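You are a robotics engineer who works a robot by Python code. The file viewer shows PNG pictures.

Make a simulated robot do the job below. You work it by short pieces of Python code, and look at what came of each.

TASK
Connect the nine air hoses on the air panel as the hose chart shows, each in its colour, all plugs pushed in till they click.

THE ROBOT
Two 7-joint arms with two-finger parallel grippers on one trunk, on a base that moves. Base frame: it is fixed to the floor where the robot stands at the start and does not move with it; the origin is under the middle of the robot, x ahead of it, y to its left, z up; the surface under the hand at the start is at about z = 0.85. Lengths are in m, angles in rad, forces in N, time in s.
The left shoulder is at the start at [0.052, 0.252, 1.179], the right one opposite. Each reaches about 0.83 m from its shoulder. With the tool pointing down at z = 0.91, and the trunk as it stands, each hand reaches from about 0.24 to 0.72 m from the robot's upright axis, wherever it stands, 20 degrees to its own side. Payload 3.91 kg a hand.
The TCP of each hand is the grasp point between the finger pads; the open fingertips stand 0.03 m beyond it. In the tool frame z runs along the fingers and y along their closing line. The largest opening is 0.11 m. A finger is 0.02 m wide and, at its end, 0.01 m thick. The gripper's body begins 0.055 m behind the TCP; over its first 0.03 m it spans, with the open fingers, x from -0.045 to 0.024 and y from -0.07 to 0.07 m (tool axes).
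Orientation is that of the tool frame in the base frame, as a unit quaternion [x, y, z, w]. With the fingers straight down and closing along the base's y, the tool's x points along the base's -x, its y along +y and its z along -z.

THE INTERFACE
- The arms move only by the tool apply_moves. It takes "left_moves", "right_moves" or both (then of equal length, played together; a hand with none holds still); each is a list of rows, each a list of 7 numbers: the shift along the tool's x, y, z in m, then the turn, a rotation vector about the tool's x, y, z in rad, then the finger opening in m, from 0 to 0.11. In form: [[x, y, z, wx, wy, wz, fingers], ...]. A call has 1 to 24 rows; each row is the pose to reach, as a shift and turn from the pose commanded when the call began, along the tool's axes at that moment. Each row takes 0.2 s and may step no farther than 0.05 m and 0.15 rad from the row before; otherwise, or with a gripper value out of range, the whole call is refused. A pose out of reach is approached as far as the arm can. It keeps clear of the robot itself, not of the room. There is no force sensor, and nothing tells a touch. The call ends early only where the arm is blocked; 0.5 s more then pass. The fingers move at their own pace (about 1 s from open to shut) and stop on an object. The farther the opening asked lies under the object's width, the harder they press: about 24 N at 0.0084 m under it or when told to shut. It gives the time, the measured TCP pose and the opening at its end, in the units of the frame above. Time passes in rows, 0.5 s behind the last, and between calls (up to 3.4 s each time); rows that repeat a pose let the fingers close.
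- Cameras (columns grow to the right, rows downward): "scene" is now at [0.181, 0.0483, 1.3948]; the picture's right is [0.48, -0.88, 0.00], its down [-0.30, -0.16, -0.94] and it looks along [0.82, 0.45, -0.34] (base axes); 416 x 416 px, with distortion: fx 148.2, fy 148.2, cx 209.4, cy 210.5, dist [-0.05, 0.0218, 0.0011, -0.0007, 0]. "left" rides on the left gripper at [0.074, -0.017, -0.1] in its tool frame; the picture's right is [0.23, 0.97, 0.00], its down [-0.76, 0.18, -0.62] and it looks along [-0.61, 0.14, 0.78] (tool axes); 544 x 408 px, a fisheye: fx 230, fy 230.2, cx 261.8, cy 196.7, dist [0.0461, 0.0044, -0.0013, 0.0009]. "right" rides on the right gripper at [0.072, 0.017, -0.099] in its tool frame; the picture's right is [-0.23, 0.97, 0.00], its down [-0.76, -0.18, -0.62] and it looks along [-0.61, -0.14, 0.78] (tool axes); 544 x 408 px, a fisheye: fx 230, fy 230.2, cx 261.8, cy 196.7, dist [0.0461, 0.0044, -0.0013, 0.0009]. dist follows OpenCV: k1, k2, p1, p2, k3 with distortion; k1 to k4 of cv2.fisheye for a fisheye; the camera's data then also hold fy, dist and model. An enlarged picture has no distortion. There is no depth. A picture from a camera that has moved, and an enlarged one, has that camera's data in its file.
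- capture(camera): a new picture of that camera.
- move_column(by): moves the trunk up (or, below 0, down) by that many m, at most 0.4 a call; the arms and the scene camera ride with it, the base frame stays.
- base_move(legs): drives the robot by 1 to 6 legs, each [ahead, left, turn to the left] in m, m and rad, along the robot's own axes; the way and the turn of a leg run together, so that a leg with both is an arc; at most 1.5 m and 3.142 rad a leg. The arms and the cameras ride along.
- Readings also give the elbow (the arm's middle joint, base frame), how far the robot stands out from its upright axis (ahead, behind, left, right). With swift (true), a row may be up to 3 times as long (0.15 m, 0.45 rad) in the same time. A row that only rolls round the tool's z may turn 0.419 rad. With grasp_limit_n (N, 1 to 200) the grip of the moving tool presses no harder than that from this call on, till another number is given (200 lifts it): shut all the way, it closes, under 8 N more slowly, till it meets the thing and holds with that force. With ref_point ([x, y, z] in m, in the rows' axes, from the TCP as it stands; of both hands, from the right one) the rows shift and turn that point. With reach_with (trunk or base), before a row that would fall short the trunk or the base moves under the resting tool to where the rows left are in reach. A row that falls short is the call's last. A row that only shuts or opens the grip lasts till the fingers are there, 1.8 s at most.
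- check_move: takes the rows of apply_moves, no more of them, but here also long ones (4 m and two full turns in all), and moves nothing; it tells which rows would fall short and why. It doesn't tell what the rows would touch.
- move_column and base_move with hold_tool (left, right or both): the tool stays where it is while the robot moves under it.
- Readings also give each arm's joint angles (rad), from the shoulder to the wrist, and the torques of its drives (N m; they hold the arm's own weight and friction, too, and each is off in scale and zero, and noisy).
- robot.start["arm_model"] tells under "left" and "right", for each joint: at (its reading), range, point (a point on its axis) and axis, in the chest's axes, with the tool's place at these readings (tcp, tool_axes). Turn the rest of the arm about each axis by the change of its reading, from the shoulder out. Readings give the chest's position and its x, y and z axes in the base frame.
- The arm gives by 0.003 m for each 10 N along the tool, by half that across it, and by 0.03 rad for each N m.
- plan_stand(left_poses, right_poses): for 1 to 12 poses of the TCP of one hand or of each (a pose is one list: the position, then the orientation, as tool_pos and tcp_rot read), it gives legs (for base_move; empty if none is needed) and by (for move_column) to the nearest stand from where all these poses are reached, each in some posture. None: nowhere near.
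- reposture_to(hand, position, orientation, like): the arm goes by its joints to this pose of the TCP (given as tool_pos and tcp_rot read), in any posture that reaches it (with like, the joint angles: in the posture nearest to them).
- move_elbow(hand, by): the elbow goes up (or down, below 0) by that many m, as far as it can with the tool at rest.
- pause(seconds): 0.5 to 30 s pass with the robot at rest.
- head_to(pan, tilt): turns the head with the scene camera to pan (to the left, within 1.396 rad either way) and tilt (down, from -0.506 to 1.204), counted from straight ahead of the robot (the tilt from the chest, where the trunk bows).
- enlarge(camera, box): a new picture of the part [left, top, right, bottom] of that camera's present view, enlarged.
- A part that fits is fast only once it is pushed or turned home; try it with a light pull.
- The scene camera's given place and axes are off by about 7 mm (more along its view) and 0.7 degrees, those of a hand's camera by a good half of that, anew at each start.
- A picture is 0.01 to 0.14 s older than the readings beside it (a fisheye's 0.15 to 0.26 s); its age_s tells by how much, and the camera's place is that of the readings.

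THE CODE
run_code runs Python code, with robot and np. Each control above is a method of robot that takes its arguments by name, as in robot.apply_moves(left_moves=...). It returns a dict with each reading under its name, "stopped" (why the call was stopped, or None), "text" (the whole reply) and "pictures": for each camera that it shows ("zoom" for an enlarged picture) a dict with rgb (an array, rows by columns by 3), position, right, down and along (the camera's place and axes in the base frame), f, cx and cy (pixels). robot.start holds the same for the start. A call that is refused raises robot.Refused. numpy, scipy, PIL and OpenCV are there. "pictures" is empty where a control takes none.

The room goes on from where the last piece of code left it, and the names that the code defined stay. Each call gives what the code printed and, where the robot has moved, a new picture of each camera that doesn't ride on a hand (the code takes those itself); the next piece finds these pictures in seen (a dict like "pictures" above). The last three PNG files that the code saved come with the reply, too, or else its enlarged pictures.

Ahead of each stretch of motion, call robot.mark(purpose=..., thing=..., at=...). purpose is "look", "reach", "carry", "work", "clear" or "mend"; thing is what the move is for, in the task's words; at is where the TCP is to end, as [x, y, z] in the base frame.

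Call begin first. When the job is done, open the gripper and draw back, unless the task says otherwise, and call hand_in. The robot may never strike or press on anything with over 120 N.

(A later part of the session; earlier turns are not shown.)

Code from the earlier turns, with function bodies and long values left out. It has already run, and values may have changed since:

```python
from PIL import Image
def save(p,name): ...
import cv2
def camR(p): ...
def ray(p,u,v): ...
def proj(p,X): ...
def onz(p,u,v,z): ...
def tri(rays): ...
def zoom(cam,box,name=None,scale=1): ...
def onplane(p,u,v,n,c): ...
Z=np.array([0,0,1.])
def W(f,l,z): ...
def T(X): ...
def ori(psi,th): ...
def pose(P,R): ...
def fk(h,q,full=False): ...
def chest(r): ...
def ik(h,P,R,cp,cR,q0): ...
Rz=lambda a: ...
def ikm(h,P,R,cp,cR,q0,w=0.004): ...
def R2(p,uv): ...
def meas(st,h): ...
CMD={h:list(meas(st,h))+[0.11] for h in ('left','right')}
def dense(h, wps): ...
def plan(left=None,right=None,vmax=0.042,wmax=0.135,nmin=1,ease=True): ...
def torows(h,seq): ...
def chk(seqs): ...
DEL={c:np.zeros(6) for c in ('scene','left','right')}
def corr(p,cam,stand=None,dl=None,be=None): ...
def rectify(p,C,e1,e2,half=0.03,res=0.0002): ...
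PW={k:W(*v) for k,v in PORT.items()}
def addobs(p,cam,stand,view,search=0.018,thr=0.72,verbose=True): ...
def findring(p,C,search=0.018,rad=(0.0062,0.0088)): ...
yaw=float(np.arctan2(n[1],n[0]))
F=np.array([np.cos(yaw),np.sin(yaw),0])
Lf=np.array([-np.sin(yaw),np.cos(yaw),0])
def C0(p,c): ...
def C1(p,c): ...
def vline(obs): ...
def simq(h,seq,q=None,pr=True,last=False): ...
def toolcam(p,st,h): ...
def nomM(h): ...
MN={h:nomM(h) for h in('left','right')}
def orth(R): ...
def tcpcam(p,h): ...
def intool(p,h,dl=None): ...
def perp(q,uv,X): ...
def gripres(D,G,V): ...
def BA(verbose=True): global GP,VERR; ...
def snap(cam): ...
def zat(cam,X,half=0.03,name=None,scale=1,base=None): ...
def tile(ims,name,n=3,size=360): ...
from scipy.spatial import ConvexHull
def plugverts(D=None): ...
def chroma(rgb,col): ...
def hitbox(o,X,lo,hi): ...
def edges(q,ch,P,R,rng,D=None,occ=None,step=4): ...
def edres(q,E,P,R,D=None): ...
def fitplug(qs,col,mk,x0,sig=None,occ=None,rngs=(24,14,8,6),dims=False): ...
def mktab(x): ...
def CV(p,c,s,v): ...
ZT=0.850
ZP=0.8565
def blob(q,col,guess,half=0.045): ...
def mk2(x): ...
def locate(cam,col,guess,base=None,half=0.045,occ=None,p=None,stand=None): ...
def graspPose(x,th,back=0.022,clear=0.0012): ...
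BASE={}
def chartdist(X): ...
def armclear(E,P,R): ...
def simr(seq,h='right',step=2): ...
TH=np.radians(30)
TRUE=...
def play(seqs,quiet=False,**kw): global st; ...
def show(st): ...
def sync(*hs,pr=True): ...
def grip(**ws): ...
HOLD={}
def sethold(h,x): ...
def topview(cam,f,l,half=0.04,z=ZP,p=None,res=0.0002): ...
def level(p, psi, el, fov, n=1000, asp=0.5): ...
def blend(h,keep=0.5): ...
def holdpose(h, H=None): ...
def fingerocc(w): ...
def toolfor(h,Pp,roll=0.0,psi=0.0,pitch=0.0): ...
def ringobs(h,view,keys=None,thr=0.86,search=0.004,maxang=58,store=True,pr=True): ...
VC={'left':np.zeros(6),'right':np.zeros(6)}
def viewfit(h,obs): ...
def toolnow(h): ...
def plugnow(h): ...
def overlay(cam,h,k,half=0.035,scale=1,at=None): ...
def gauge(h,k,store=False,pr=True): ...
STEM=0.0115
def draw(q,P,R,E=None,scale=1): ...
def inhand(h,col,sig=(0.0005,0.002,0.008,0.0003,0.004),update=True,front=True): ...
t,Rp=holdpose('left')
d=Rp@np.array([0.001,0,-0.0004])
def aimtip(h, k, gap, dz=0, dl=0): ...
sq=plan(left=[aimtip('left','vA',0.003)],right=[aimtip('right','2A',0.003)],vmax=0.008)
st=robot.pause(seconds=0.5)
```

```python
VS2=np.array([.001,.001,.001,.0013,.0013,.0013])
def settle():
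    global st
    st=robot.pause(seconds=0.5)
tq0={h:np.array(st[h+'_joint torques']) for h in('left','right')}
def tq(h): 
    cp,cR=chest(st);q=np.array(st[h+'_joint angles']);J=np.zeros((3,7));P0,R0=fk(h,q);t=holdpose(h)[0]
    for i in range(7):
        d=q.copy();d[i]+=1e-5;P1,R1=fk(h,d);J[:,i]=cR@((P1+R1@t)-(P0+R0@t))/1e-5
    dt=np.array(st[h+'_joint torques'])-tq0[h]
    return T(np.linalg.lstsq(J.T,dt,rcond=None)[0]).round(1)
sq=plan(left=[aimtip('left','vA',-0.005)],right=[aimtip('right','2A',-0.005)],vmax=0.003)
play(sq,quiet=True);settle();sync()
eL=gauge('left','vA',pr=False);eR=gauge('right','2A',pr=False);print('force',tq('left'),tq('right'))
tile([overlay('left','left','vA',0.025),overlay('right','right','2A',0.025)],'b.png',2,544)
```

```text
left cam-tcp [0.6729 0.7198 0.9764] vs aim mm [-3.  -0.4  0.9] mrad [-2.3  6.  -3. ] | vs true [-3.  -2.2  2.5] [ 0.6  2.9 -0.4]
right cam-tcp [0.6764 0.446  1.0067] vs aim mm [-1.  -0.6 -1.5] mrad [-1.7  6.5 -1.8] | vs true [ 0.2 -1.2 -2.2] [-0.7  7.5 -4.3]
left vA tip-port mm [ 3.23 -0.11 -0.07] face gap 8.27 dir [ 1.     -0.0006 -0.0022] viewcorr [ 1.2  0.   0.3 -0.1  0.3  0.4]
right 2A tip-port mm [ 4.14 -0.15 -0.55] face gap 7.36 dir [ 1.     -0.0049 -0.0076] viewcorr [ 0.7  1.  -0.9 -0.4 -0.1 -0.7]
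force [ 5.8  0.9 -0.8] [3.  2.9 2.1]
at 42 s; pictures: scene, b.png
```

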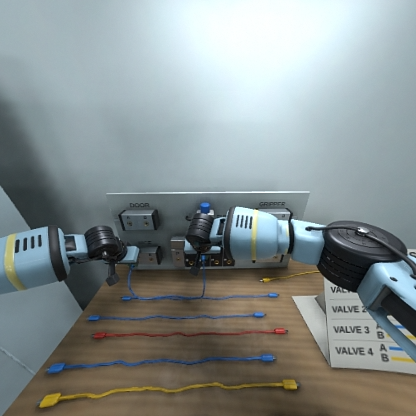

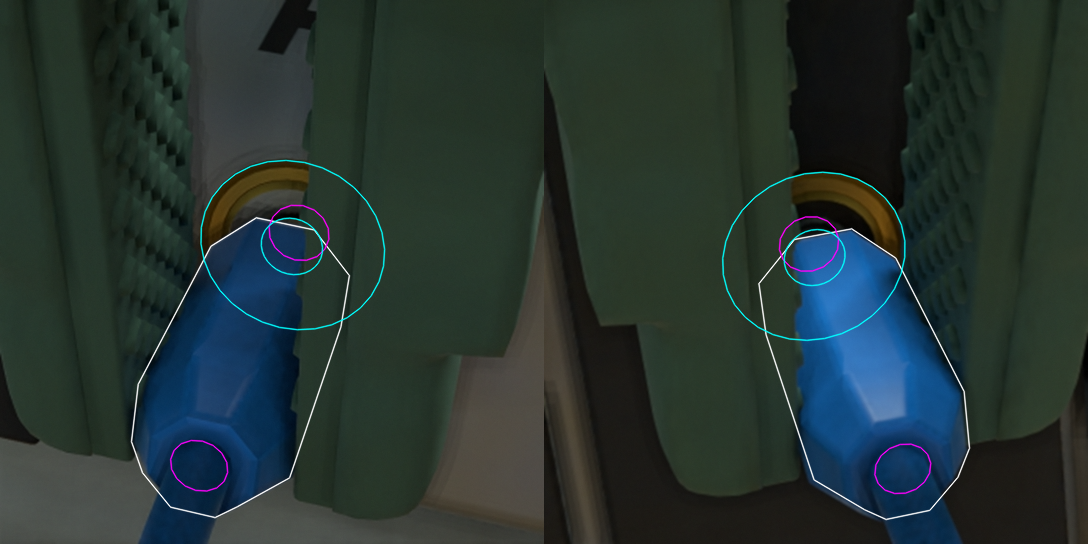

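```python
def shift(h,df=0,dl=0,dz=0,w=None): return (CMD[h][0]+W(df,dl,dz),CMD[h][1],CMD[h][2] if w is None else w)
sq=plan(left=[shift('left',0.0105)],right=[shift('right',0.010,0,0.0004)],vmax=0.003)
play(sq,quiet=True);settle();sync()
eL=gauge('left','vA',pr=False);eR=gauge('right','2A',pr=False);print('force',tq('left'),tq('right'),st['left_width'],st['right_width'])
tile([overlay('left','left','vA',0.025),overlay('right','right','2A',0.025)],'b.png',2,544)
```

```text
left cam-tcp [0.6807 0.7203 0.9749] vs aim mm [-2.7  0.4 -1.5] mrad [4.7 1.8 4.6] | vs true [-5.7 -1.8  1. ] [5.3 4.7 4.2]
right cam-tcp [0.6811 0.446  1.0072] vs aim mm [-5.3 -0.   0.1] mrad [-2.1  7.4 -1. ] | vs true [-5.1 -1.3 -2.2] [-2.8 14.9 -5.3]
left vA tip-port mm [11.36 -0.02  0.01] face gap 0.14 dir [ 1.      0.0038 -0.0037] viewcorr [ 0.4  1.5 -0.1 -0.3 -0.1  0.1]
right 2A tip-port mm [ 9.29 -0.22 -0.65] face gap 2.2 dir [ 0.9999 -0.0055 -0.015 ] viewcorr [ 0.7  1.  -0.2 -0.3  0.4 -0.9]
force [10.6 -1.5 -2.4] [11.2  5.3  2.1] 0.0121 0.012
at 43 s; pictures: scene, b.png
```

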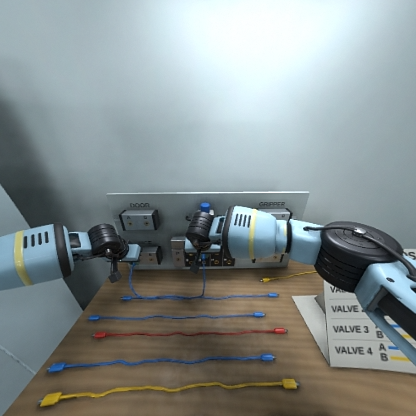

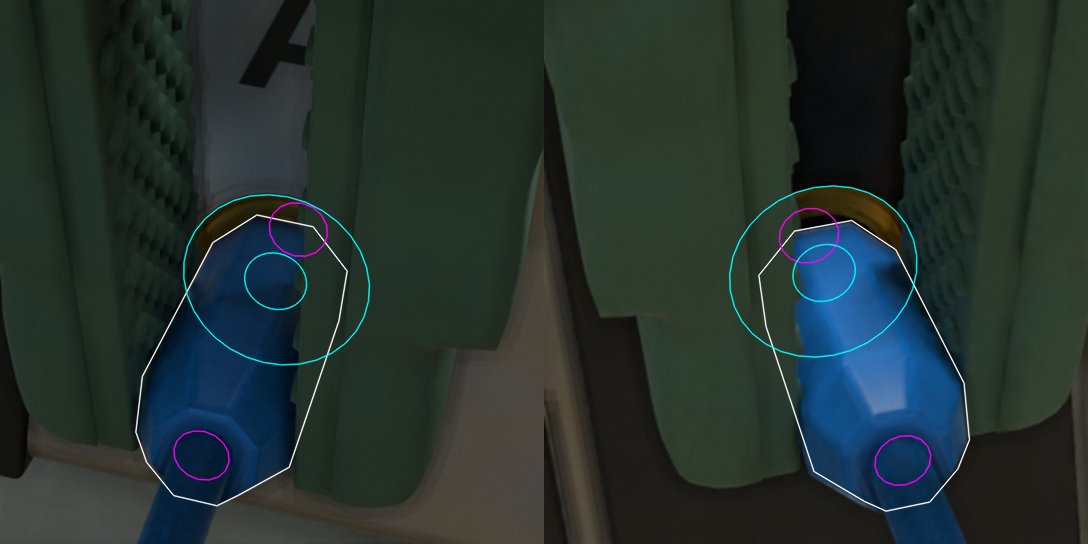

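```python
sq=plan(left=[shift('left',0.003)],right=[shift('right',0.005,0,0.0005)],vmax=0.003)
play(sq,quiet=True);settle();sync()
eL=gauge('left','vA',pr=False);eR=gauge('right','2A',pr=False);print('force',tq('left'),tq('right'),st['left_width'],st['right_width'])
tile([overlay('left','left','vA',0.025),overlay('right','right','2A',0.025)],'b.png',2,544)
```

```text
left cam-tcp [0.6818 0.7204 0.976 ] vs aim mm [-1.9  0.2  1.1] mrad [-2.9  7.  -2.7] | vs true [-7.6 -1.6  2. ] [ 2.4 11.8  1.4]
right cam-tcp [0.6861 0.4462 1.0077] vs aim mm [ 0.1  0.3 -0.1] mrad [-0.9  6.1 -0.7] | vs true [-5.  -1.1 -2.3] [-3.8 21.  -6. ]
left vA tip-port mm [11.65 -0.03 -0.16] face gap -0.15 dir [ 0.9999  0.0009 -0.0109] viewcorr [ 0.6  0.5 -0.4 -0.1 -0.1  0.4]
right 2A tip-port mm [13.85 -0.27 -0.78] face gap -2.35 dir [ 0.9998 -0.0056 -0.021 ] viewcorr [ 0.2  0.7 -0.4 -0.2  1.3 -0.2]
force [15.9 -0.  -1.7] [12.9  5.8  4.7] 0.0121 0.012
at 45 s; pictures: scene, b.png
```

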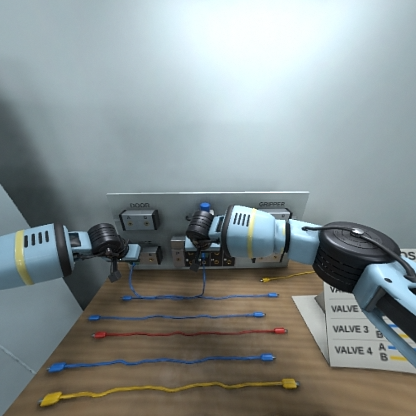

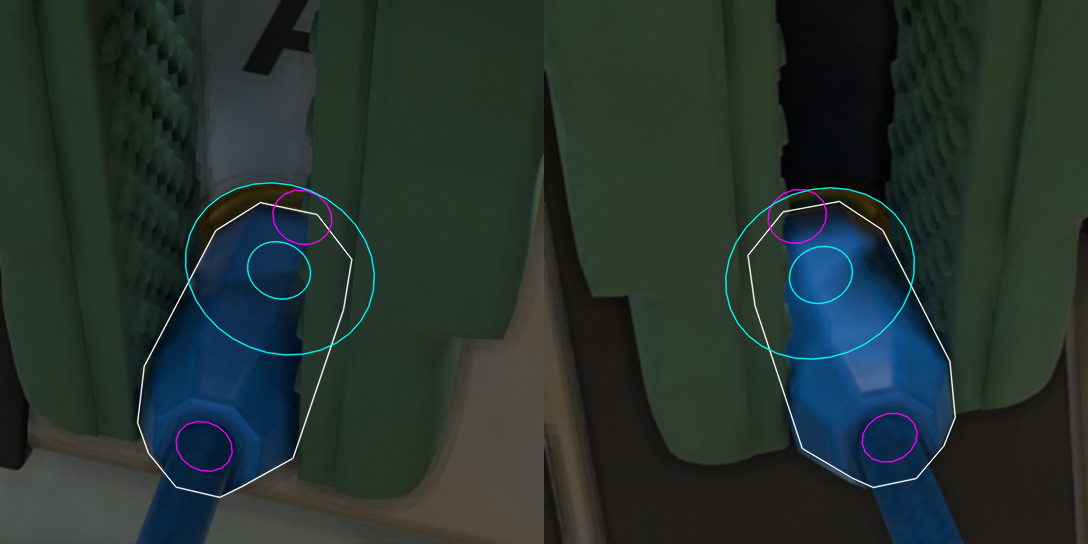

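```python
sq=plan(left=[shift('left',-0.0115)],right=[shift('right',-0.0105)],vmax=0.005)
play(sq,quiet=True);settle();sync()
eL=gauge('left','vA',pr=False);eR=gauge('right','2A',pr=False);print('force',tq('left'),tq('right'),st['left_width'],st['right_width'])
tile([overlay('left','left','vA',0.025),overlay('right','right','2A',0.025)],'b.png',2,544)
```

```text
left cam-tcp [0.6803 0.72   0.9756] vs aim mm [10.  -0.5 -0.3] mrad [ -0.1 -21.9   0.2] | vs true [ 2.4 -2.1  1.8] [  2.2 -10.1   1.6]
right cam-tcp [0.686  0.4452 1.0078] vs aim mm [10.4 -1.   0.2] mrad [  7.1 -23.9   3.9] | vs true [ 5.3 -2.  -2. ] [ 3.4 -2.9 -2.1]
left vA tip-port mm [11.41  0.06  0.22] face gap 0.09 dir [0.9999 0.0016 0.011 ] viewcorr [ 1.   0.6  0.5 -0.2  0.2  0.1]
right 2A tip-port mm [13.76 -0.4  -0.55] face gap -2.26 dir [ 1.     -0.0026  0.0023] viewcorr [ 0.8 -0.4 -0.6  0.2  0.1 -0.4]
force [-6.6  0.3 -0.7] [-9.2 -1.9  4.9] 0.0121 0.012
at 46 s; pictures: scene, b.png
```

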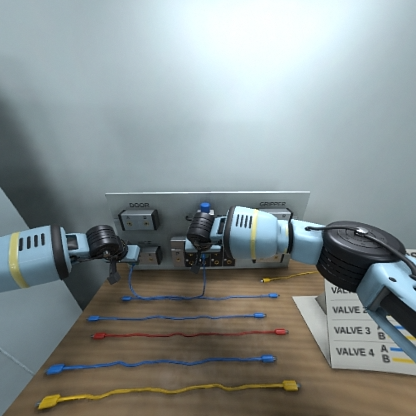

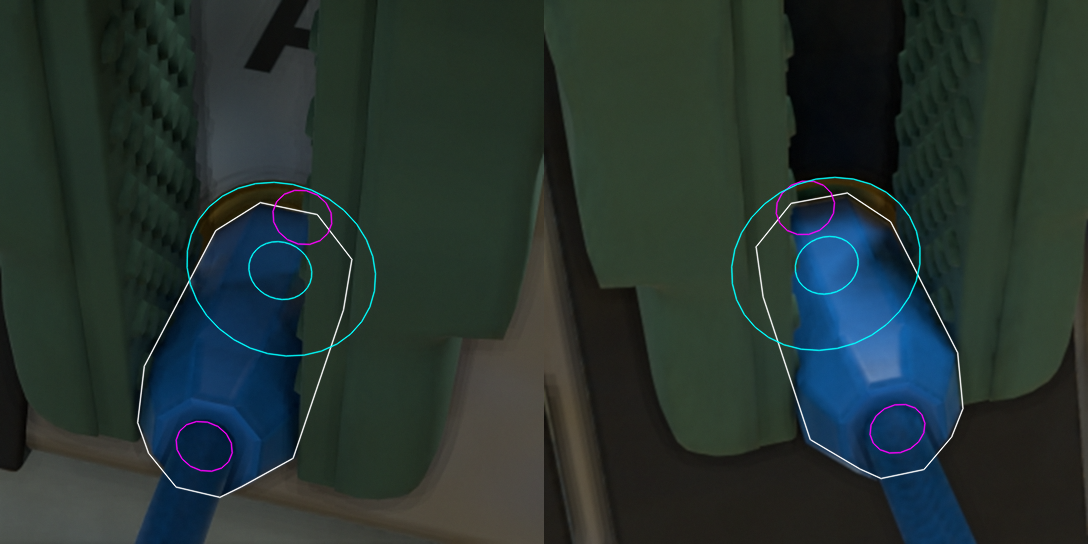

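```python
def neutral(h): CMD[h][0],CMD[h][1]=TRUE[h][0].copy(),TRUE[h][1].copy()
def release(hs,w=0.028):
    # open while taking the pull off
    a={}
    for h in hs:
        P,R=tcpcam(BASE[h],h);neutral(h);a[h]=[(CMD[h][0]+F*((P-CMD[h][0])@F)*0.7,CMD[h][1],w)]*2
    play(a,quiet=True)
def up(h,d=0.04): return CMD[h][0]-CMD[h][1][:,2]*d
T40=np.radians(40)
Ry=ori(yaw-np.radians(40),T40);uy=W(np.cos(-0.698),np.sin(-0.698),0);vy=W(np.cos(0.873),np.sin(0.873),0)
cy=W(0.680,0.183,ZT+0.0012)-uy*0.008+vy*0.000
Py=cy-Ry@np.array([0.01,0,0.03]);print(T(Py))
for y in(-0.057,0.057): print('corner',T(Py+Ry@np.array([-0.045,y,-0.055])))
print('cam',T(Py+Ry@MN['right'][0]))
robot.mark(purpose='clear',thing='blue hose plugs',at=up('right').tolist())
release(['left','right']);print(st['left_width'],st['right_width'])
prey=Py+Z*0.045-uy*0.012
sq=plan(left=[(up('left'),CMD['left'][1],0.028,0.25),(W(0.56,0.72,1.05),ori(yaw+0.4,TH),0.028,1)],right=[(up('right'),CMD['right'][1],0.028,0.2),(W(0.615,0.31,1.0),ori(yaw-0.4,np.radians(36)),0.04,0.62),(prey,Ry,0.047,1)],vmax=0.035)
r=chk(sq);simr(sq['right'])
```

```text
[0.665  0.1956 0.8806]
corner [0.6277 0.1525 0.9517]
corner [0.7009 0.2398 0.9517]
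cam [0.5838 0.2862 0.9093]
0.0279 0.0283
17 rows: every row is in reach
[0.681 0.448 1.019] [ 2.05  0.09 -1.71  1.32 -1.94  1.3  -1.85] 0.0 [0.447 0.174 1.211] {'elbow': np.float64(0.164), 'fore': np.float64(0.164), 'hand': np.float64(0.342)}
[0.671 0.448 1.039] [ 2.08  0.1  -1.69  1.36 -1.92  1.34 -1.84] 0.0 [0.446 0.169 1.223] {'elbow': np.float64(0.171), 'fore': np.float64(0.171), 'hand': np.float64(0.342)}
[0.659 0.443 1.043] [ 2.1   0.12 -1.69  1.43 -1.94  1.38 -1.75] 0.0 [0.445 0.164 1.228] {'elbow': np.float64(0.173), 'fore': np.float64(0.173), 'hand': np.float64(0.339)}
[0.64  0.402 1.032] [ 2.1   0.22 -1.73  1.6  -2.    1.44 -1.54] 0.0 [0.442 0.131 1.228] {'elbow': np.float64(0.168), 'fore': np.float64(0.165), 'hand': np.float64(0.302)}
[0.621 0.34  1.012] [ 2.09  0.36 -1.79  1.79 -2.08  1.49 -1.36] 0.0 [0.432 0.083 1.222] {'elbow': np.float64(0.171), 'fore': np.float64(0.152), 'hand': np.float64(0.245)}
[0.615 0.292 0.991] [ 2.07  0.45 -1.83  1.86 -2.15  1.53 -1.24] 0.0 [0.422 0.054 1.212] {'elbow': np.float64(0.172), 'fore': np.float64(0.14), 'hand': np.float64(0.205)}
[0.624 0.254 0.967] [ 2.03  0.5  -1.87  1.83 -2.2   1.53 -1.19] 0.0 [0.417 0.039 1.199] {'elbow': np.float64(0.17), 'fore': np.float64(0.122), 'hand': np.float64(0.18)}
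[0.64  0.224 0.944] [ 1.99  0.52 -1.9   1.76 -2.25  1.5  -1.16] 0.0 [0.414 0.032 1.187] {'elbow': np.float64(0.166), 'fore': np.float64(0.102), 'hand': np.float64(0.167)}
[0.656 0.203 0.926] [ 1.96  0.52 -1.92  1.68 -2.27  1.47 -1.15] 0.0 [0.414 0.032 1.176] {'elbow': np.float64(0.161), 'fore': np.float64(0.085), 'hand': np.float64(0.162)}
at 47 s; pictures: scene
```

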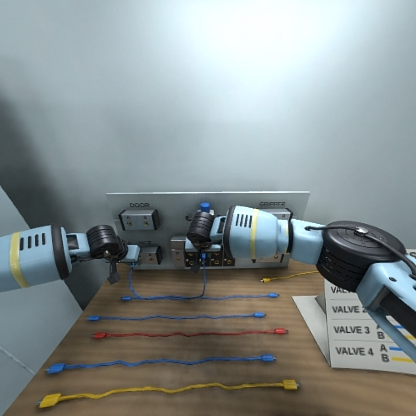

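```python
robot.mark(purpose='reach',thing='yellow hose behind the chart',at=Py.tolist())
st=robot.move_elbow(hand='right',by=0.07);show(st)
simr(sq['right']+[(Py,Ry,0.047)],step=3)
```

```text
t 48.0 stopped: None
left tcp [0.6796 0.7225 0.9752] w 0.0279 elbow [0.358 0.922 1.193] q [ 2.03  0.9  -1.82  1.71 -1.98  1.05 -2.16] 
right tcp [0.6848 0.4468 1.0087] w 0.0283 elbow [0.435 0.197 1.274] q [ 2.26 -0.   -2.09  1.3  -1.64  1.02 -1.78] {'elbow': np.float64(0.222), 'fore': np.float64(0.217), 'hand': np.float64(0.341)}
[0.681 0.448 1.019] [ 2.29  0.   -2.08  1.31 -1.63  1.03 -1.79] 0.0 [0.433 0.198 1.281] {'elbow': np.float64(0.229), 'fore': np.float64(0.224), 'hand': np.float64(0.342)}
[0.666 0.447 1.044] [ 2.34  0.03 -2.05  1.38 -1.61  1.06 -1.76] 0.0 [0.427 0.191 1.3  ] {'elbow': np.float64(0.244), 'fore': np.float64(0.239), 'hand': np.float64(0.342)}
[0.64  0.402 1.032] [ 2.4   0.1  -2.13  1.6  -1.71  1.1  -1.44] 0.0 [0.42  0.166 1.318] {'elbow': np.float64(0.254), 'fore': np.float64(0.237), 'hand': np.float64(0.302)}
[0.615 0.313 1.001] [ 2.43  0.25 -2.25  1.84 -1.88  1.15 -1.12] 0.0 [0.412 0.115 1.321] {'elbow': np.float64(0.256), 'fore': np.float64(0.203), 'hand': np.float64(0.222)}
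[0.624 0.254 0.967] [ 2.38  0.31 -2.34  1.83 -1.96  1.17 -0.98] 0.0 [0.415 0.094 1.302] {'elbow': np.float64(0.239), 'fore': np.float64(0.163), 'hand': np.float64(0.18)}
[0.648 0.213 0.934] [ 2.3   0.32 -2.4   1.71 -2.01  1.15 -0.94] 0.0 [0.422 0.088 1.275] {'elbow': np.float64(0.214), 'fore': np.float64(0.124), 'hand': np.float64(0.164)}
[0.665 0.196 0.881] [ 2.17  0.3  -2.43  1.58 -2.07  1.09 -0.92] 0.0 [0.433 0.094 1.235] {'elbow': np.float64(0.178), 'fore': np.float64(0.096), 'hand': np.float64(0.169)}
at 48 s; pictures: scene
```

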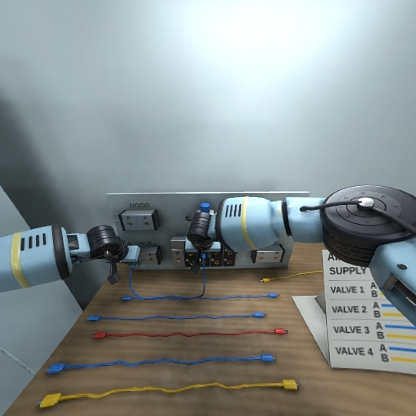

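```python
r=chk(sq);play(sq);settle();sync()
x,im=locate('right','y',[0.680,0.183,1.73],BASE['right'],half=0.045);print(x)
tile([im[::-1,::-1],BASE['right']['rgb'][::-1,::-1][:,68:476]],'a.png',2,544)
Image.fromarray(BASE['left']['rgb'][::-1,::-1]).resize((1088,816),Image.LANCZOS).save('b.png')
```

```text
17 rows: every row is in reach
t 51.9 stopped: None
left tcp [0.5594 0.7203 1.0525] w 0.0279 elbow [0.317 0.948 1.229] q [ 2.21  1.03 -1.77  2.18 -1.97  1.51 -1.57] 
right tcp [0.6553 0.203  0.924 ] w 0.047 elbow [0.424 0.055 1.229] q [ 2.14  0.44 -2.2   1.68 -2.13  1.3  -1.02] {'elbow': np.float64(0.181), 'fore': np.float64(0.098), 'hand': np.float64(0.162)}
left cam-tcp [0.5591 0.7189 1.052 ] vs aim mm [-0.9 -1.1  2. ] mrad [-2.3  0.4  1.4] | vs true [-0.9 -1.1  2. ] [-2.3  0.4  1.4]
right cam-tcp [0.655  0.2008 0.9244] vs aim mm [-0.7 -2.5 -1.2] mrad [ 1.6 -3.2  1.8] | vs true [-0.7 -2.5 -1.2] [ 1.6 -3.2  1.8]
[0.6756 0.198  1.7375]
at 52 s; pictures: scene, a.png, b.png
```

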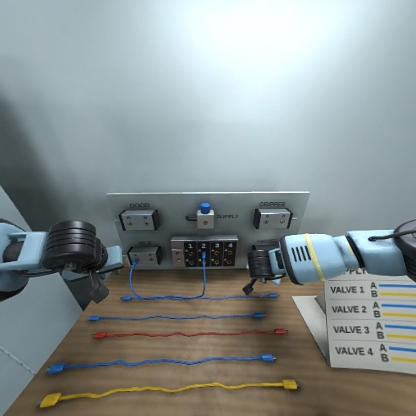

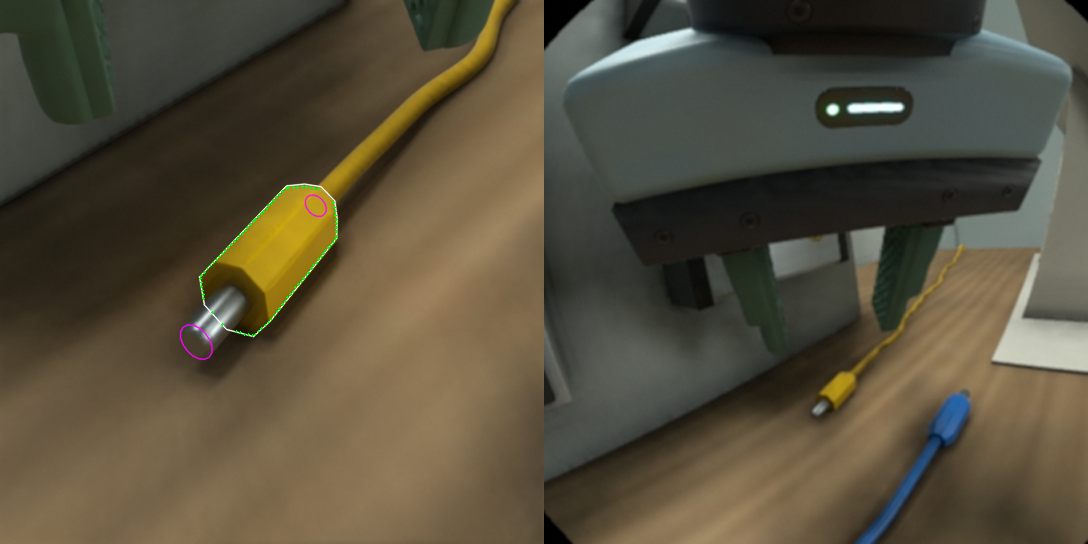

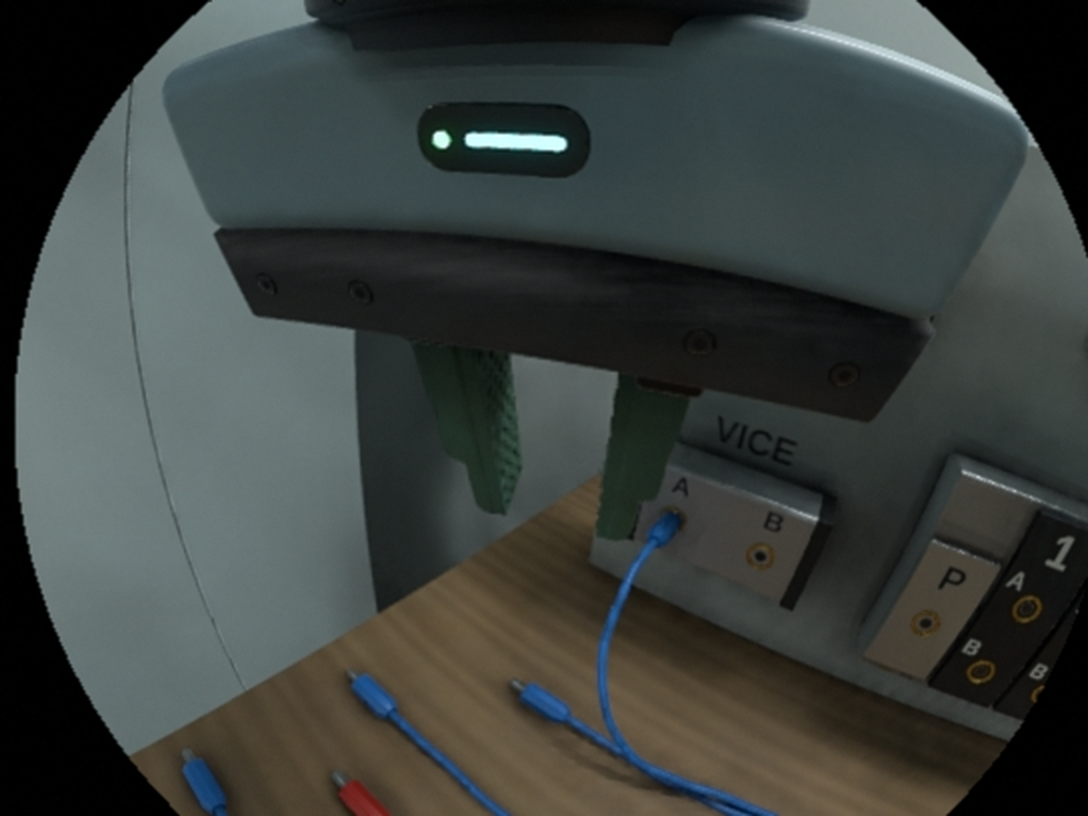

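```python
def seated(cam,k,col,half=0.035):
    p=zat(cam,PW[k]-F*0.012,half,base=BASE.get(cam) if cam!='scene' else None)
    if p is None: return None
    q=corr(p,cam,None,DEL[cam]+(VC[cam] if cam in VC else 0))
    return draw(q,PW[k],Rz(yaw))[::(1 if cam=='scene' else -1),::(1 if cam=='scene' else -1)]
viewfit('left',ringobs('left','l9',store=True,search=0.005));viewfit('right',ringobs('right','r9',store=False))
p=zoom('right',[60,130,200,210])
tile([seated('left','vA','b'),seated('scene','vA','b'),seated('scene','2A','b'),p['rgb'][::-1,::-1]],'a.png',2,544)
```

```text
left l9 vB 0.96(-1.0,-0.1) P 0.95(-0.6,0.2) 1B 0.96(-0.5,0.5)
right r9
at 52 s; pictures: a.png
```

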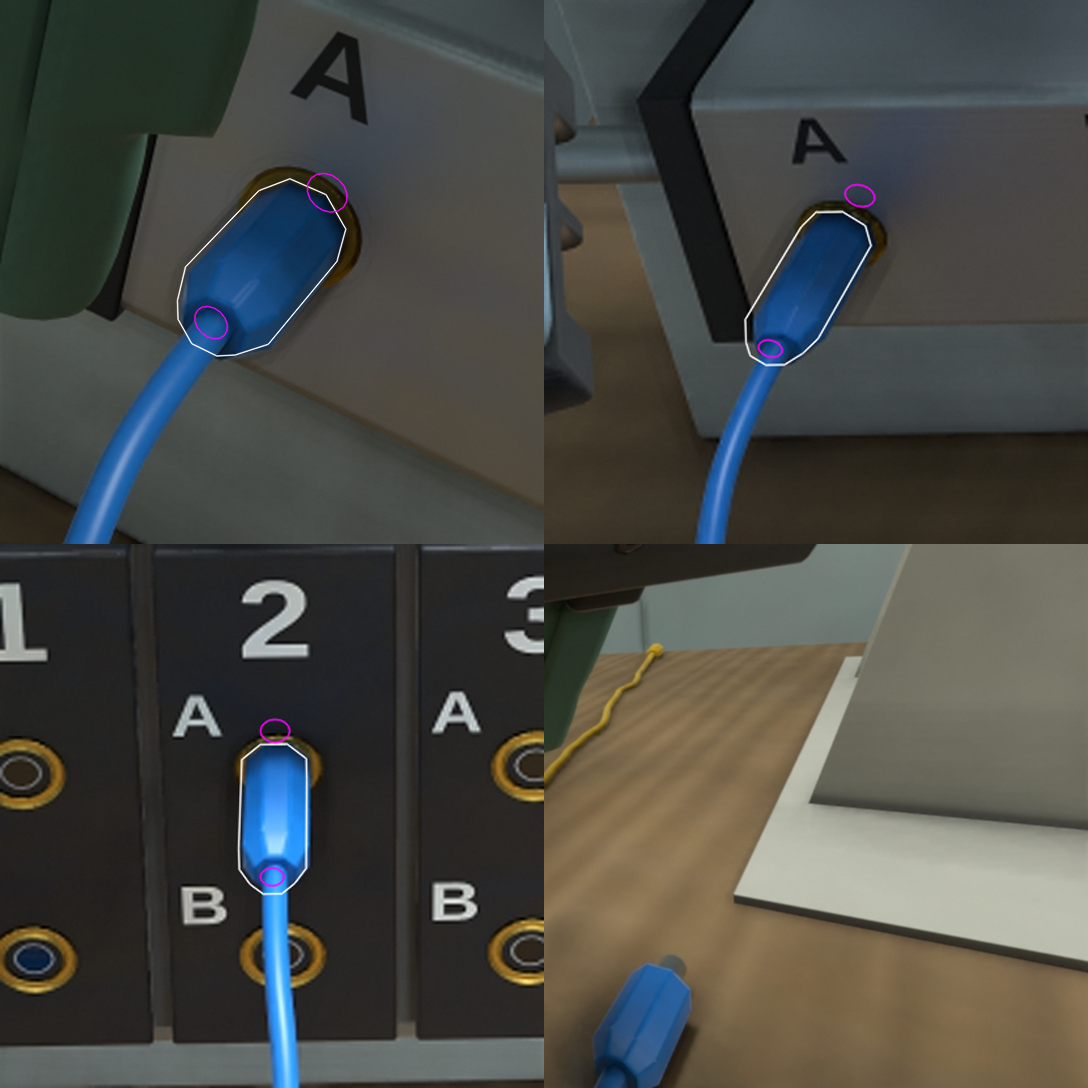

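```python
cy=W(0.678,0.1835,ZT+0.0015)-uy*0.007+vy*0.001
Py=cy-Ry@np.array([0.01,0,0.03]);blend('right')
sq=plan(right=[(Py+Z*0.016-uy*0.002,Ry,0.047),(Py,Ry,0.047)],vmax=0.02)
play(sq);sync('right');print(T(Py))
a=BASE['right']['rgb'][::-1,::-1][:,68:476]
tile([a,zoom('right',[190,110,340,260])['rgb'][::-1,::-1]],'a.png',2,544)
```

```text
t 53.6 stopped: None
left tcp [0.5593 0.72   1.053 ] w 0.0279 elbow [0.317 0.952 1.228] q [ 2.22  1.03 -1.76  2.18 -1.96  1.52 -1.57] 
right tcp [0.6647 0.197  0.8802] w 0.047 elbow [0.428 0.061 1.196] q [ 2.05  0.41 -2.2   1.58 -2.2   1.26 -1.02] {'elbow': np.float64(0.159), 'fore': np.float64(0.079), 'hand': np.float64(0.17)}
right cam-tcp [0.6647 0.1957 0.8816] vs aim mm [ 0.3 -0.5  0.7] mrad [-0.3 -1.3 -0.1] | vs true [ 0.  -1.7  0.1] [ 0.5 -2.9  0.8]
[0.6644 0.1962 0.8809]
at 54 s; pictures: scene, a.png
```

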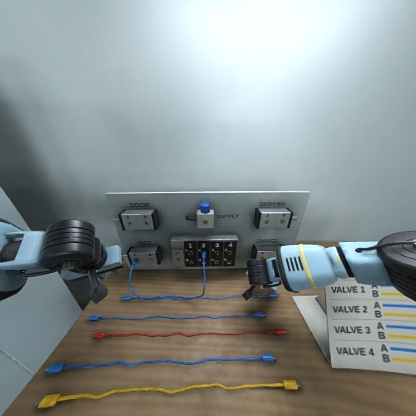

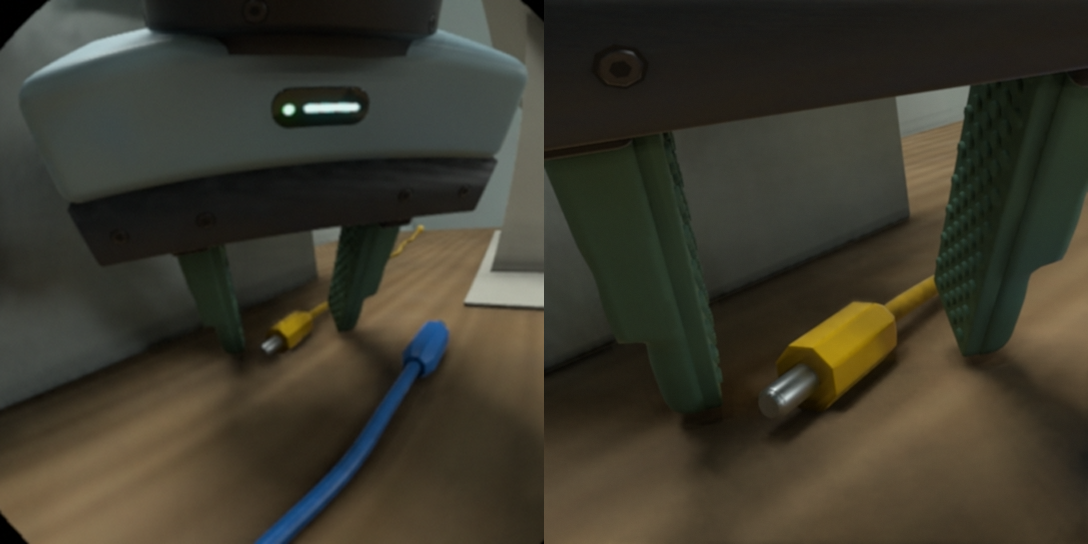

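```python
grip(right=0.0);print(st['right_width'],st['time']);sync('right')
tile([BASE['right']['rgb'][::-1,::-1][:,68:476],zoom('right',[210,120,320,230])['rgb'][::-1,::-1]],'a.png',2,544)
```

```text
0.0121 54.4
right cam-tcp [0.6648 0.1959 0.8817] vs aim mm [0.1 0.2 0.1] mrad [-0.7 -0.5 -0.1] | vs true [ 0.2 -1.5  0.2] [-0.1 -3.4  0.7]
at 54 s; pictures: scene, a.png
```

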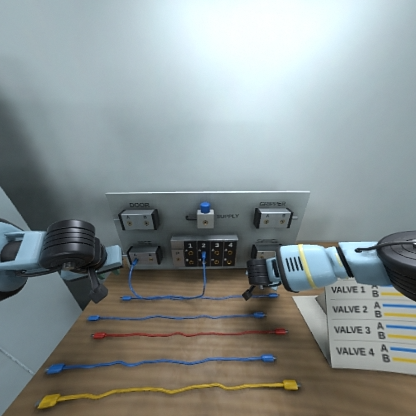

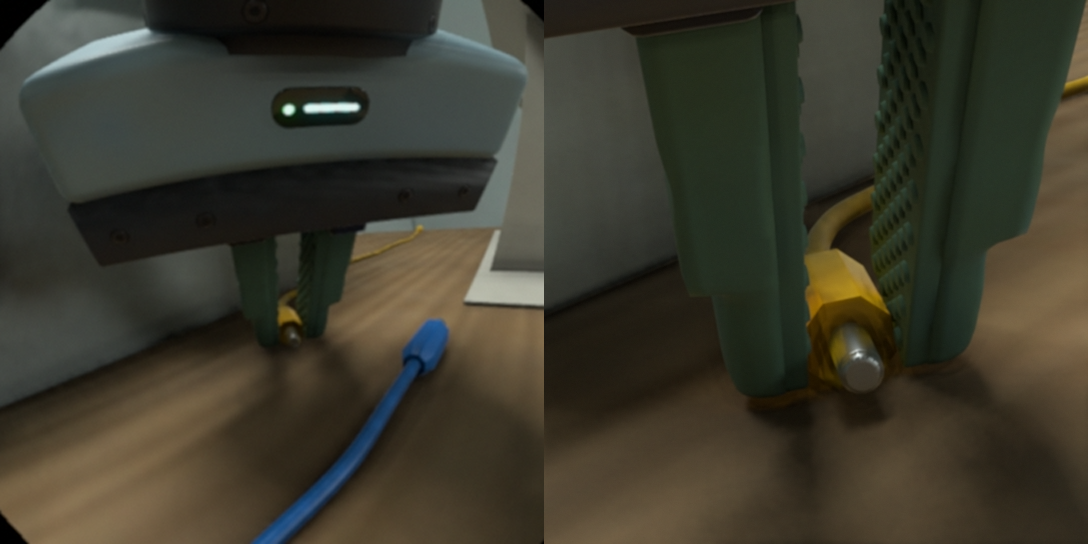

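```python
blend('right',0.5)
def rpose(f,l,dz,psid):
    R=ori(yaw+np.radians(psid),T40);u=W(np.cos(np.radians(psid)),np.sin(np.radians(psid)),0)
    return W(f,l,ZT+0.0022+dz)-u*0.007-R@np.array([0.01,0,0.03]),R
sq=plan(right=[rpose(0.66,0.215,0.03,-44)+(0,),rpose(0.61,0.33,0.055,-60)+(0,),rpose(0.578,0.44,0.022,-70)+(0,),rpose(0.576,0.45,0.0,-70)+(0,)],vmax=0.03)
r=chk(sq);simr(sq['right'])
Pq,Rq=graspPose([0.571,0.464,np.radians(85)],TH)
sq2=plan(left=[(Pq+Z*0.045,Rq,0.035),(Pq,Rq,0.035)]);chk(sq2);simr(sq2['left'],'left',4)
```

```text
15 rows: right hand would fall short: row 15 (row 15: the arm would meet the robot's body; short by 0.007 m and 0.0 rad; another posture of the arm reaches the last pose; with reach_with the robot looks for a place from which the rows are in reach)
[0.66  0.205 0.892] [ 2.07  0.41 -2.19  1.61 -2.17  1.3  -1.  ] 0.0 [0.428 0.064 1.201] {'elbow': np.float64(0.162), 'fore': np.float64(0.088), 'hand': np.float64(0.175)}
[0.646 0.229 0.912] [ 2.1   0.36 -2.15  1.64 -2.11  1.39 -0.94] 0.0 [0.432 0.079 1.212] {'elbow': np.float64(0.164), 'fore': np.float64(0.109), 'hand': np.float64(0.189)}
[0.629 0.268 0.925] [ 2.1   0.27 -2.1   1.62 -2.02  1.51 -0.84] 0.0 [0.44  0.111 1.214] {'elbow': np.float64(0.159), 'fore': np.float64(0.131), 'hand': np.float64(0.216)}
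[0.61  0.318 0.935] [ 2.08  0.13 -2.04  1.55 -1.92  1.63 -0.73] 0.0 [0.447 0.156 1.21 ] {'elbow': np.float64(0.158), 'fore': np.float64(0.154), 'hand': np.float64(0.255)}
[0.594 0.37  0.935] [ 2.04 -0.02 -2.    1.41 -1.84  1.72 -0.64] 0.0 [0.448 0.206 1.198] {'elbow': np.float64(0.173), 'fore': np.float64(0.173), 'hand': np.float64(0.302)}
[0.58  0.421 0.923] [ 1.98 -0.18 -1.98  1.23 -1.8   1.77 -0.6 ] 0.0 [0.439 0.259 1.178] {'elbow': np.float64(0.204), 'fore': np.float64(0.204), 'hand': np.float64(0.353)}
[0.572 0.454 0.906] [ 1.91 -0.3  -1.99  1.06 -1.79  1.78 -0.59] 0.0 [0.427 0.298 1.158] {'elbow': np.float64(0.235), 'fore': np.float64(0.235), 'hand': np.float64(0.387)}
[0.57  0.468 0.882] [ 1.85 -0.36 -2.02  0.95 -1.81  1.76 -0.6 ] 0.0 [0.417 0.317 1.139] {'elbow': np.float64(0.249), 'fore': np.float64(0.249), 'hand': np.float64(0.402)}
13 rows: left hand would fall short: row 9, 10, 11, 12, 13 (row 9: the arm would meet the other arm; short by 0.016 m and 0.07 rad; the last pose is in reach with the trunk moved by -0.1 m; with reach_with the robot looks for a place from which the rows are in reach)
[0.56  0.69  1.052] [ 2.21  0.93 -1.76  2.16 -1.95  1.57 -1.43] 0.0 [0.346 0.928 1.233] 
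[0.565 0.542 1.028] [ 2.12  0.38 -1.73  1.85 -1.83  1.79 -0.85] 0.0 [0.443 0.772 1.231] 
[0.568 0.445 0.963] [ 1.96 -0.01 -1.75  1.36 -1.77  1.87 -0.48] 0.0 [0.456 0.646 1.179] 
[0.569 0.436 0.882] [ 1.81 -0.1  -1.81  1.14 -1.8   1.8  -0.37] 0.0 [0.447 0.617 1.128]
at 54 s; pictures: scene
```

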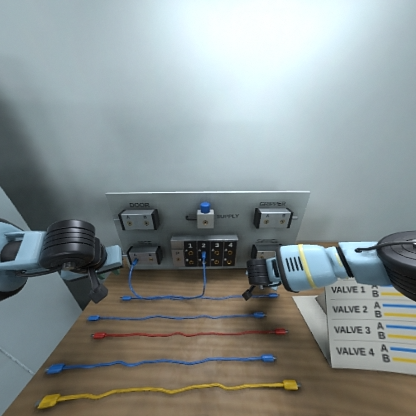

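```python
sq=plan(right=[rpose(0.66,0.215,0.03,-44)+(0,),rpose(0.61,0.32,0.055,-60)+(0,),rpose(0.578,0.41,0.022,-70)+(0,),rpose(0.575,0.42,0.0,-70)+(0,)],vmax=0.03)
r=chk(sq)
if 'every row' in r['text']:
    robot.mark(purpose='carry',thing='yellow hose out from behind the chart',at=sq['right'][-1][0].tolist())
    play(sq);sync('right')
    tile([BASE['right']['rgb'][::-1,::-1][:,68:476],zoom('right',[210,120,320,230])['rgb'][::-1,::-1]],'a.png',2,544)
```

```text
13 rows: every row is in reach
t 57.4 stopped: None
left tcp [0.5594 0.7199 1.053 ] w 0.0279 elbow [0.318 0.95  1.228] q [ 2.22  1.03 -1.76  2.18 -1.96  1.52 -1.57] 
right tcp [0.5679 0.4385 0.881 ] w 0.0121 elbow [0.428 0.287 1.144] q [ 1.87 -0.26 -2.01  1.1  -1.82  1.76 -0.55] {'elbow': np.float64(0.221), 'fore': np.float64(0.221), 'hand': np.float64(0.374)}
right cam-tcp [0.568  0.4351 0.8809] vs aim mm [-0.6 -2.4 -0.7] mrad [-2.   1.8  0.2] | vs true [-0.6 -3.2 -0.8] [-2.1  0.1  0.5]
at 57 s; pictures: scene, a.png
```

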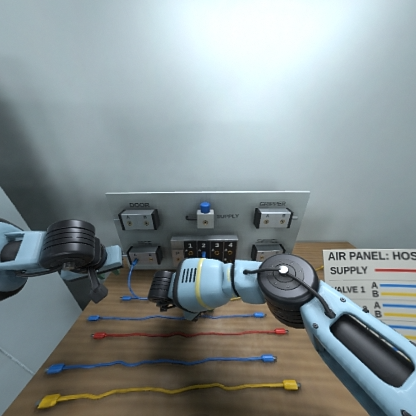

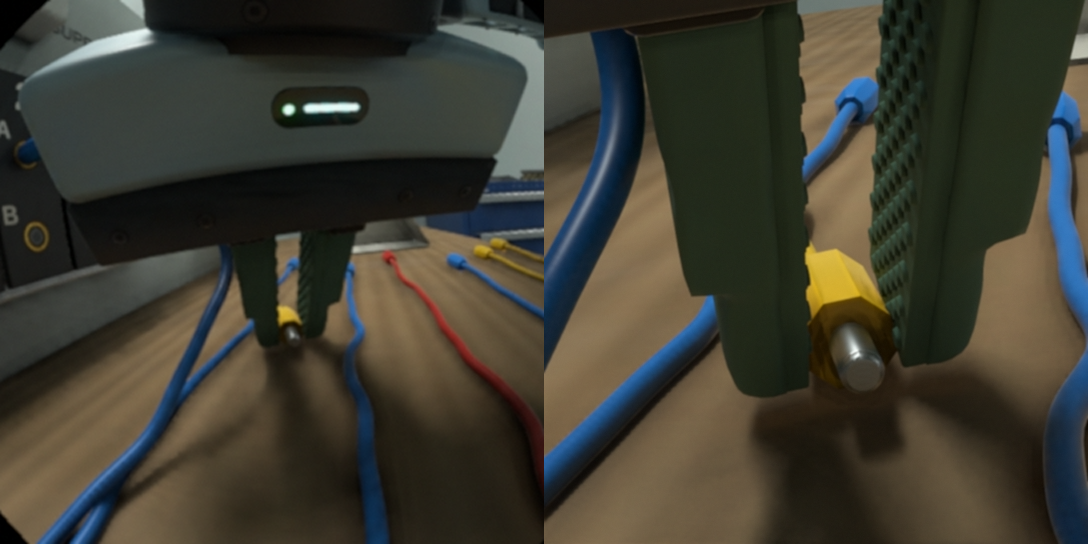

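```python
neutral('right');neutral('left')
robot.mark(purpose='clear',thing='yellow hose',at=W(0.44,0.18,1.10).tolist())
grip(right=0.026)
Pq,Rq=graspPose([0.570,0.431,np.radians(95)],TH)
wr=[(CMD['right'][0]+W(0,0,0.035),CMD['right'][1],0.026,0.12),(W(0.50,0.29,1.01),ori(yaw-0.95,np.radians(33)),0.026,0.42),(W(0.44,0.18,1.09),ori(yaw-0.8,TH),0.026,0.75),(W(0.44,0.18,1.09),ori(yaw-0.8,TH),0.026,1)]
wl=[(CMD['left'][0],CMD['left'][1],0.028,0.2),(W(0.555,0.58,1.02),ori(yaw+1.15,TH),0.03,0.6),(Pq+Z*0.045,Rq,0.032,1)]
sq=plan(left=wl,right=wr,vmax=0.046,wmax=0.145);r=chk(sq);simr(sq['right'],step=3);simr(sq['left'],'left',3)
```

```text
20 rows: every row is in reach
[0.569 0.438 0.89 ] [ 1.89 -0.25 -1.99  1.12 -1.81  1.77 -0.55] 0.0 [0.431 0.283 1.15 ] {'elbow': np.float64(0.218), 'fore': np.float64(0.218), 'hand': np.float64(0.372)}
[0.567 0.435 0.927] [ 1.97 -0.2  -1.95  1.22 -1.78  1.81 -0.55] 0.0 [0.437 0.268 1.175] {'elbow': np.float64(0.211), 'fore': np.float64(0.211), 'hand': np.float64(0.364)}
[0.528 0.349 0.979] [ 2.12  0.15 -1.89  1.79 -1.77  1.8  -0.51] 0.0 [0.445 0.152 1.227] {'elbow': np.float64(0.169), 'fore': np.float64(0.169), 'hand': np.float64(0.268)}
[0.482 0.255 1.034] [ 2.26  0.51 -1.84  2.21 -1.74  1.79 -0.6 ] 0.0 [0.404 0.036 1.266] {'elbow': np.float64(0.22), 'fore': np.float64(0.202), 'hand': np.float64(0.184)}
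[0.444 0.187 1.085] [ 2.39  0.81 -1.78  2.42 -1.66  1.81 -0.79] 0.0 [ 0.34  -0.046  1.283] {'elbow': np.float64(0.28), 'fore': np.float64(0.25), 'hand': np.float64(0.163)}
[0.44 0.18 1.09] [ 2.41  0.86 -1.76  2.44 -1.65  1.81 -0.85] 0.0 [ 0.329 -0.056  1.283] {'elbow': np.float64(0.289), 'fore': np.float64(0.256), 'hand': np.float64(0.164)}
[0.44 0.18 1.09] [ 2.41  0.86 -1.76  2.44 -1.65  1.81 -0.85] 0.0 [ 0.329 -0.056  1.283] {'elbow': np.float64(0.289), 'fore': np.float64(0.256), 'hand': np.float64(0.164)}
[0.44 0.18 1.09] [ 2.41  0.86 -1.76  2.44 -1.65  1.81 -0.85] 0.0 [ 0.329 -0.056  1.283] {'elbow': np.float64(0.289), 'fore': np.float64(0.256), 'hand': np.float64(0.164)}
[0.56 0.72 1.05] [ 2.22  1.03 -1.77  2.18 -1.97  1.51 -1.56] 0.0 [0.32  0.951 1.227] 
[0.56 0.72 1.05] [ 2.22  1.03 -1.77  2.18 -1.97  1.51 -1.56] 0.0 [0.32  0.951 1.227] 
[0.559 0.701 1.047] [ 2.2   0.91 -1.77  2.14 -1.95  1.64 -1.29] 0.0 [0.35  0.925 1.232] 
[0.556 0.624 1.031] [ 2.14  0.59 -1.75  1.98 -1.83  1.81 -0.82] 0.0 [0.416 0.84  1.231] 
[0.556 0.546 1.008] [ 2.06  0.31 -1.73  1.72 -1.73  1.9  -0.49] 0.0 [0.45  0.752 1.212] 
[0.563 0.475 0.972] [ 1.97  0.07 -1.73  1.41 -1.7   1.91 -0.34] 0.0 [0.458 0.671 1.183] 
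[0.57  0.417 0.936] [ 1.89 -0.15 -1.75  1.06 -1.7   1.89 -0.3 ] 0.0 [0.446 0.598 1.155] 
[0.572 0.403 0.927] [ 1.86 -0.22 -1.76  0.94 -1.7   1.89 -0.31] 0.0 [0.439 0.577 1.148]
at 58 s; pictures: scene
```

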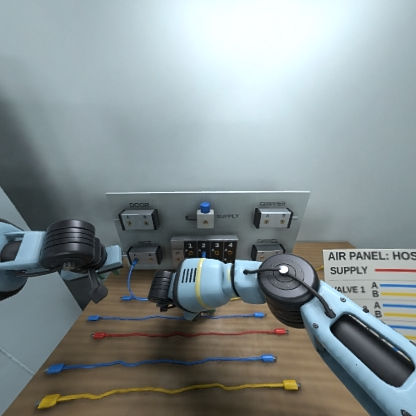

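```python
robot.mark(purpose='reach',thing='yellow hose, left plug',at=Pq.tolist())
play(sq);settle();sync()
x,im=locate('left','y',[0.575,0.42,1.9],BASE['left'],half=0.045);print(x)
tile([im[::-1,::-1],BASE['left']['rgb'][::-1,::-1][:,68:476]],'a.png',2,544)
Image.fromarray(BASE['right']['rgb'][::-1,::-1]).resize((1088,816),Image.LANCZOS).save('b.png')
```

```text
t 62.8 stopped: None
left tcp [0.5729 0.4024 0.9281] w 0.032 elbow [0.435 0.568 1.173] q [ 1.94 -0.24 -1.91  0.93 -1.53  1.8  -0.31] 
right tcp [0.4398 0.18   1.0887] w 0.0258 elbow [ 0.325 -0.056  1.299] q [ 2.48  0.84 -1.85  2.44 -1.64  1.75 -0.84] {'elbow': np.float64(0.302), 'fore': np.float64(0.26), 'hand': np.float64(0.164)}
left cam-tcp [0.5726 0.4016 0.9278] vs aim mm [ 0.1 -1.1  0.6] mrad [ 4.1 -0.3  3.6] | vs true [ 0.1 -1.1  0.6] [ 4.1 -0.3  3.6]
right cam-tcp [0.4411 0.177  1.0892] vs aim mm [ 1.1 -3.  -0.8] mrad [-2.1 -0.9 -1.8] | vs true [ 1.1 -3.  -0.8] [-2.1 -0.9 -1.8]
[0.5726 0.4254 1.8682]
at 63 s; pictures: scene, a.png, b.png
```

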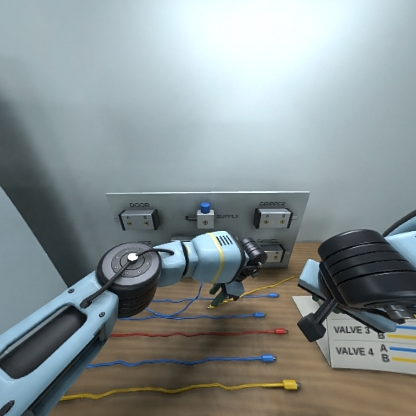

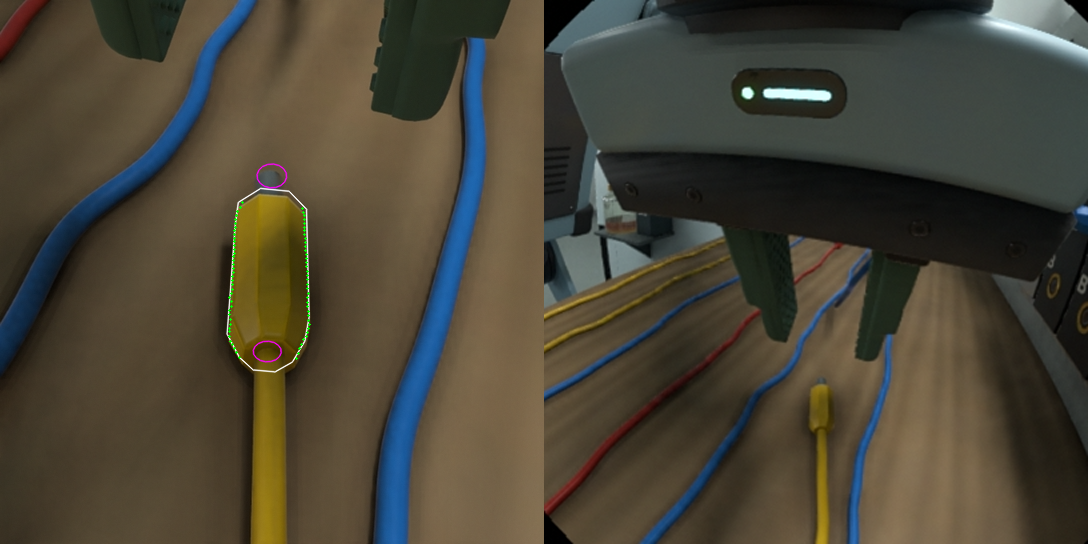

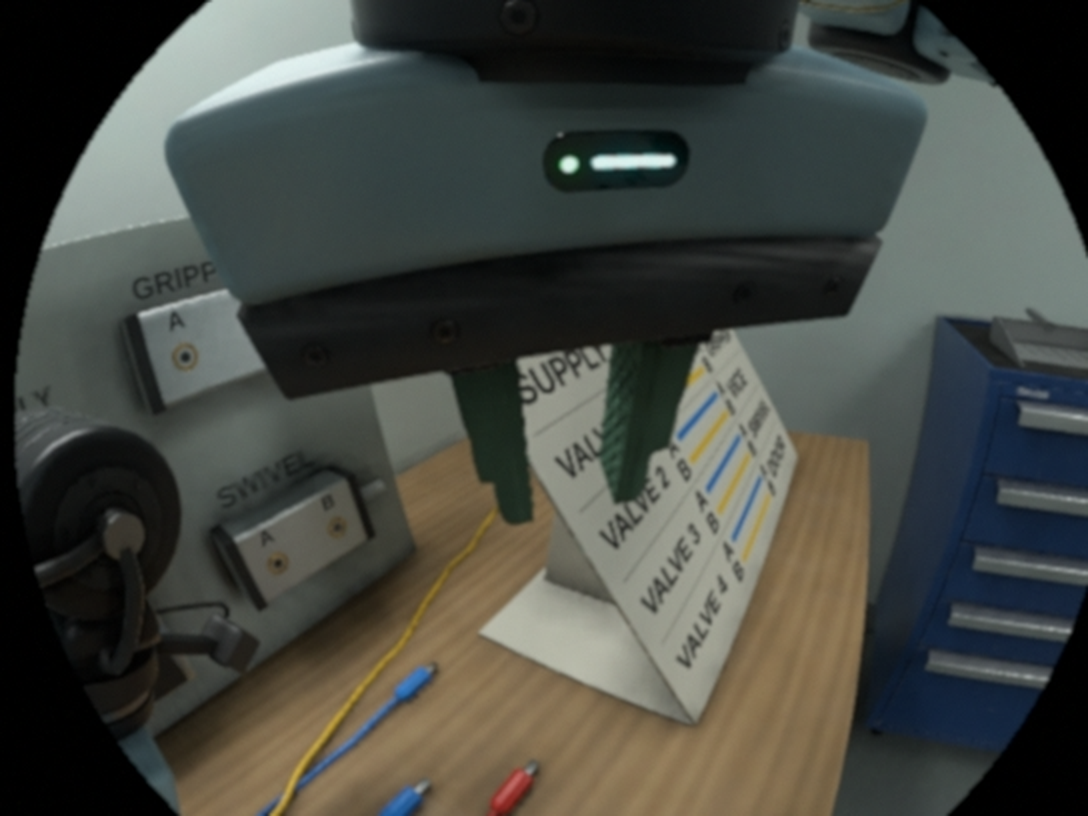

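```python
def locate(cam,col,guess,base=None,half=0.045,occ=None,p=None,stand=None):
    if p is None: p=zat(cam,W(guess[0],guess[1],ZP),half,base=base)
    q=corr(p,cam,stand);x0=blob(q,col,guess)
    if x0 is None: return None,q['rgb']
    mm=q['f']*0.001/((W(x0[0],x0[1],ZP)-q['position'])@q['along'])
    x,sd,Es,m=fitplug([q],col,mk2,x0,rngs=tuple(max(5,int(k*mm)) for k in(4,3,2,1.2,0.8)),occ=occ)
    return x,draw(q,*mk2(x),Es[0])
x,im=locate('left','y',[0.575,0.412,1.87],BASE['left'],half=0.045);print(x)
tile([im[::-1,::-1],topview('left',0.579,0.403,0.05,0.853)],'a.png',2,544)
```

```text
[0.5731 0.4237 1.8717]
at 63 s; pictures: a.png
```

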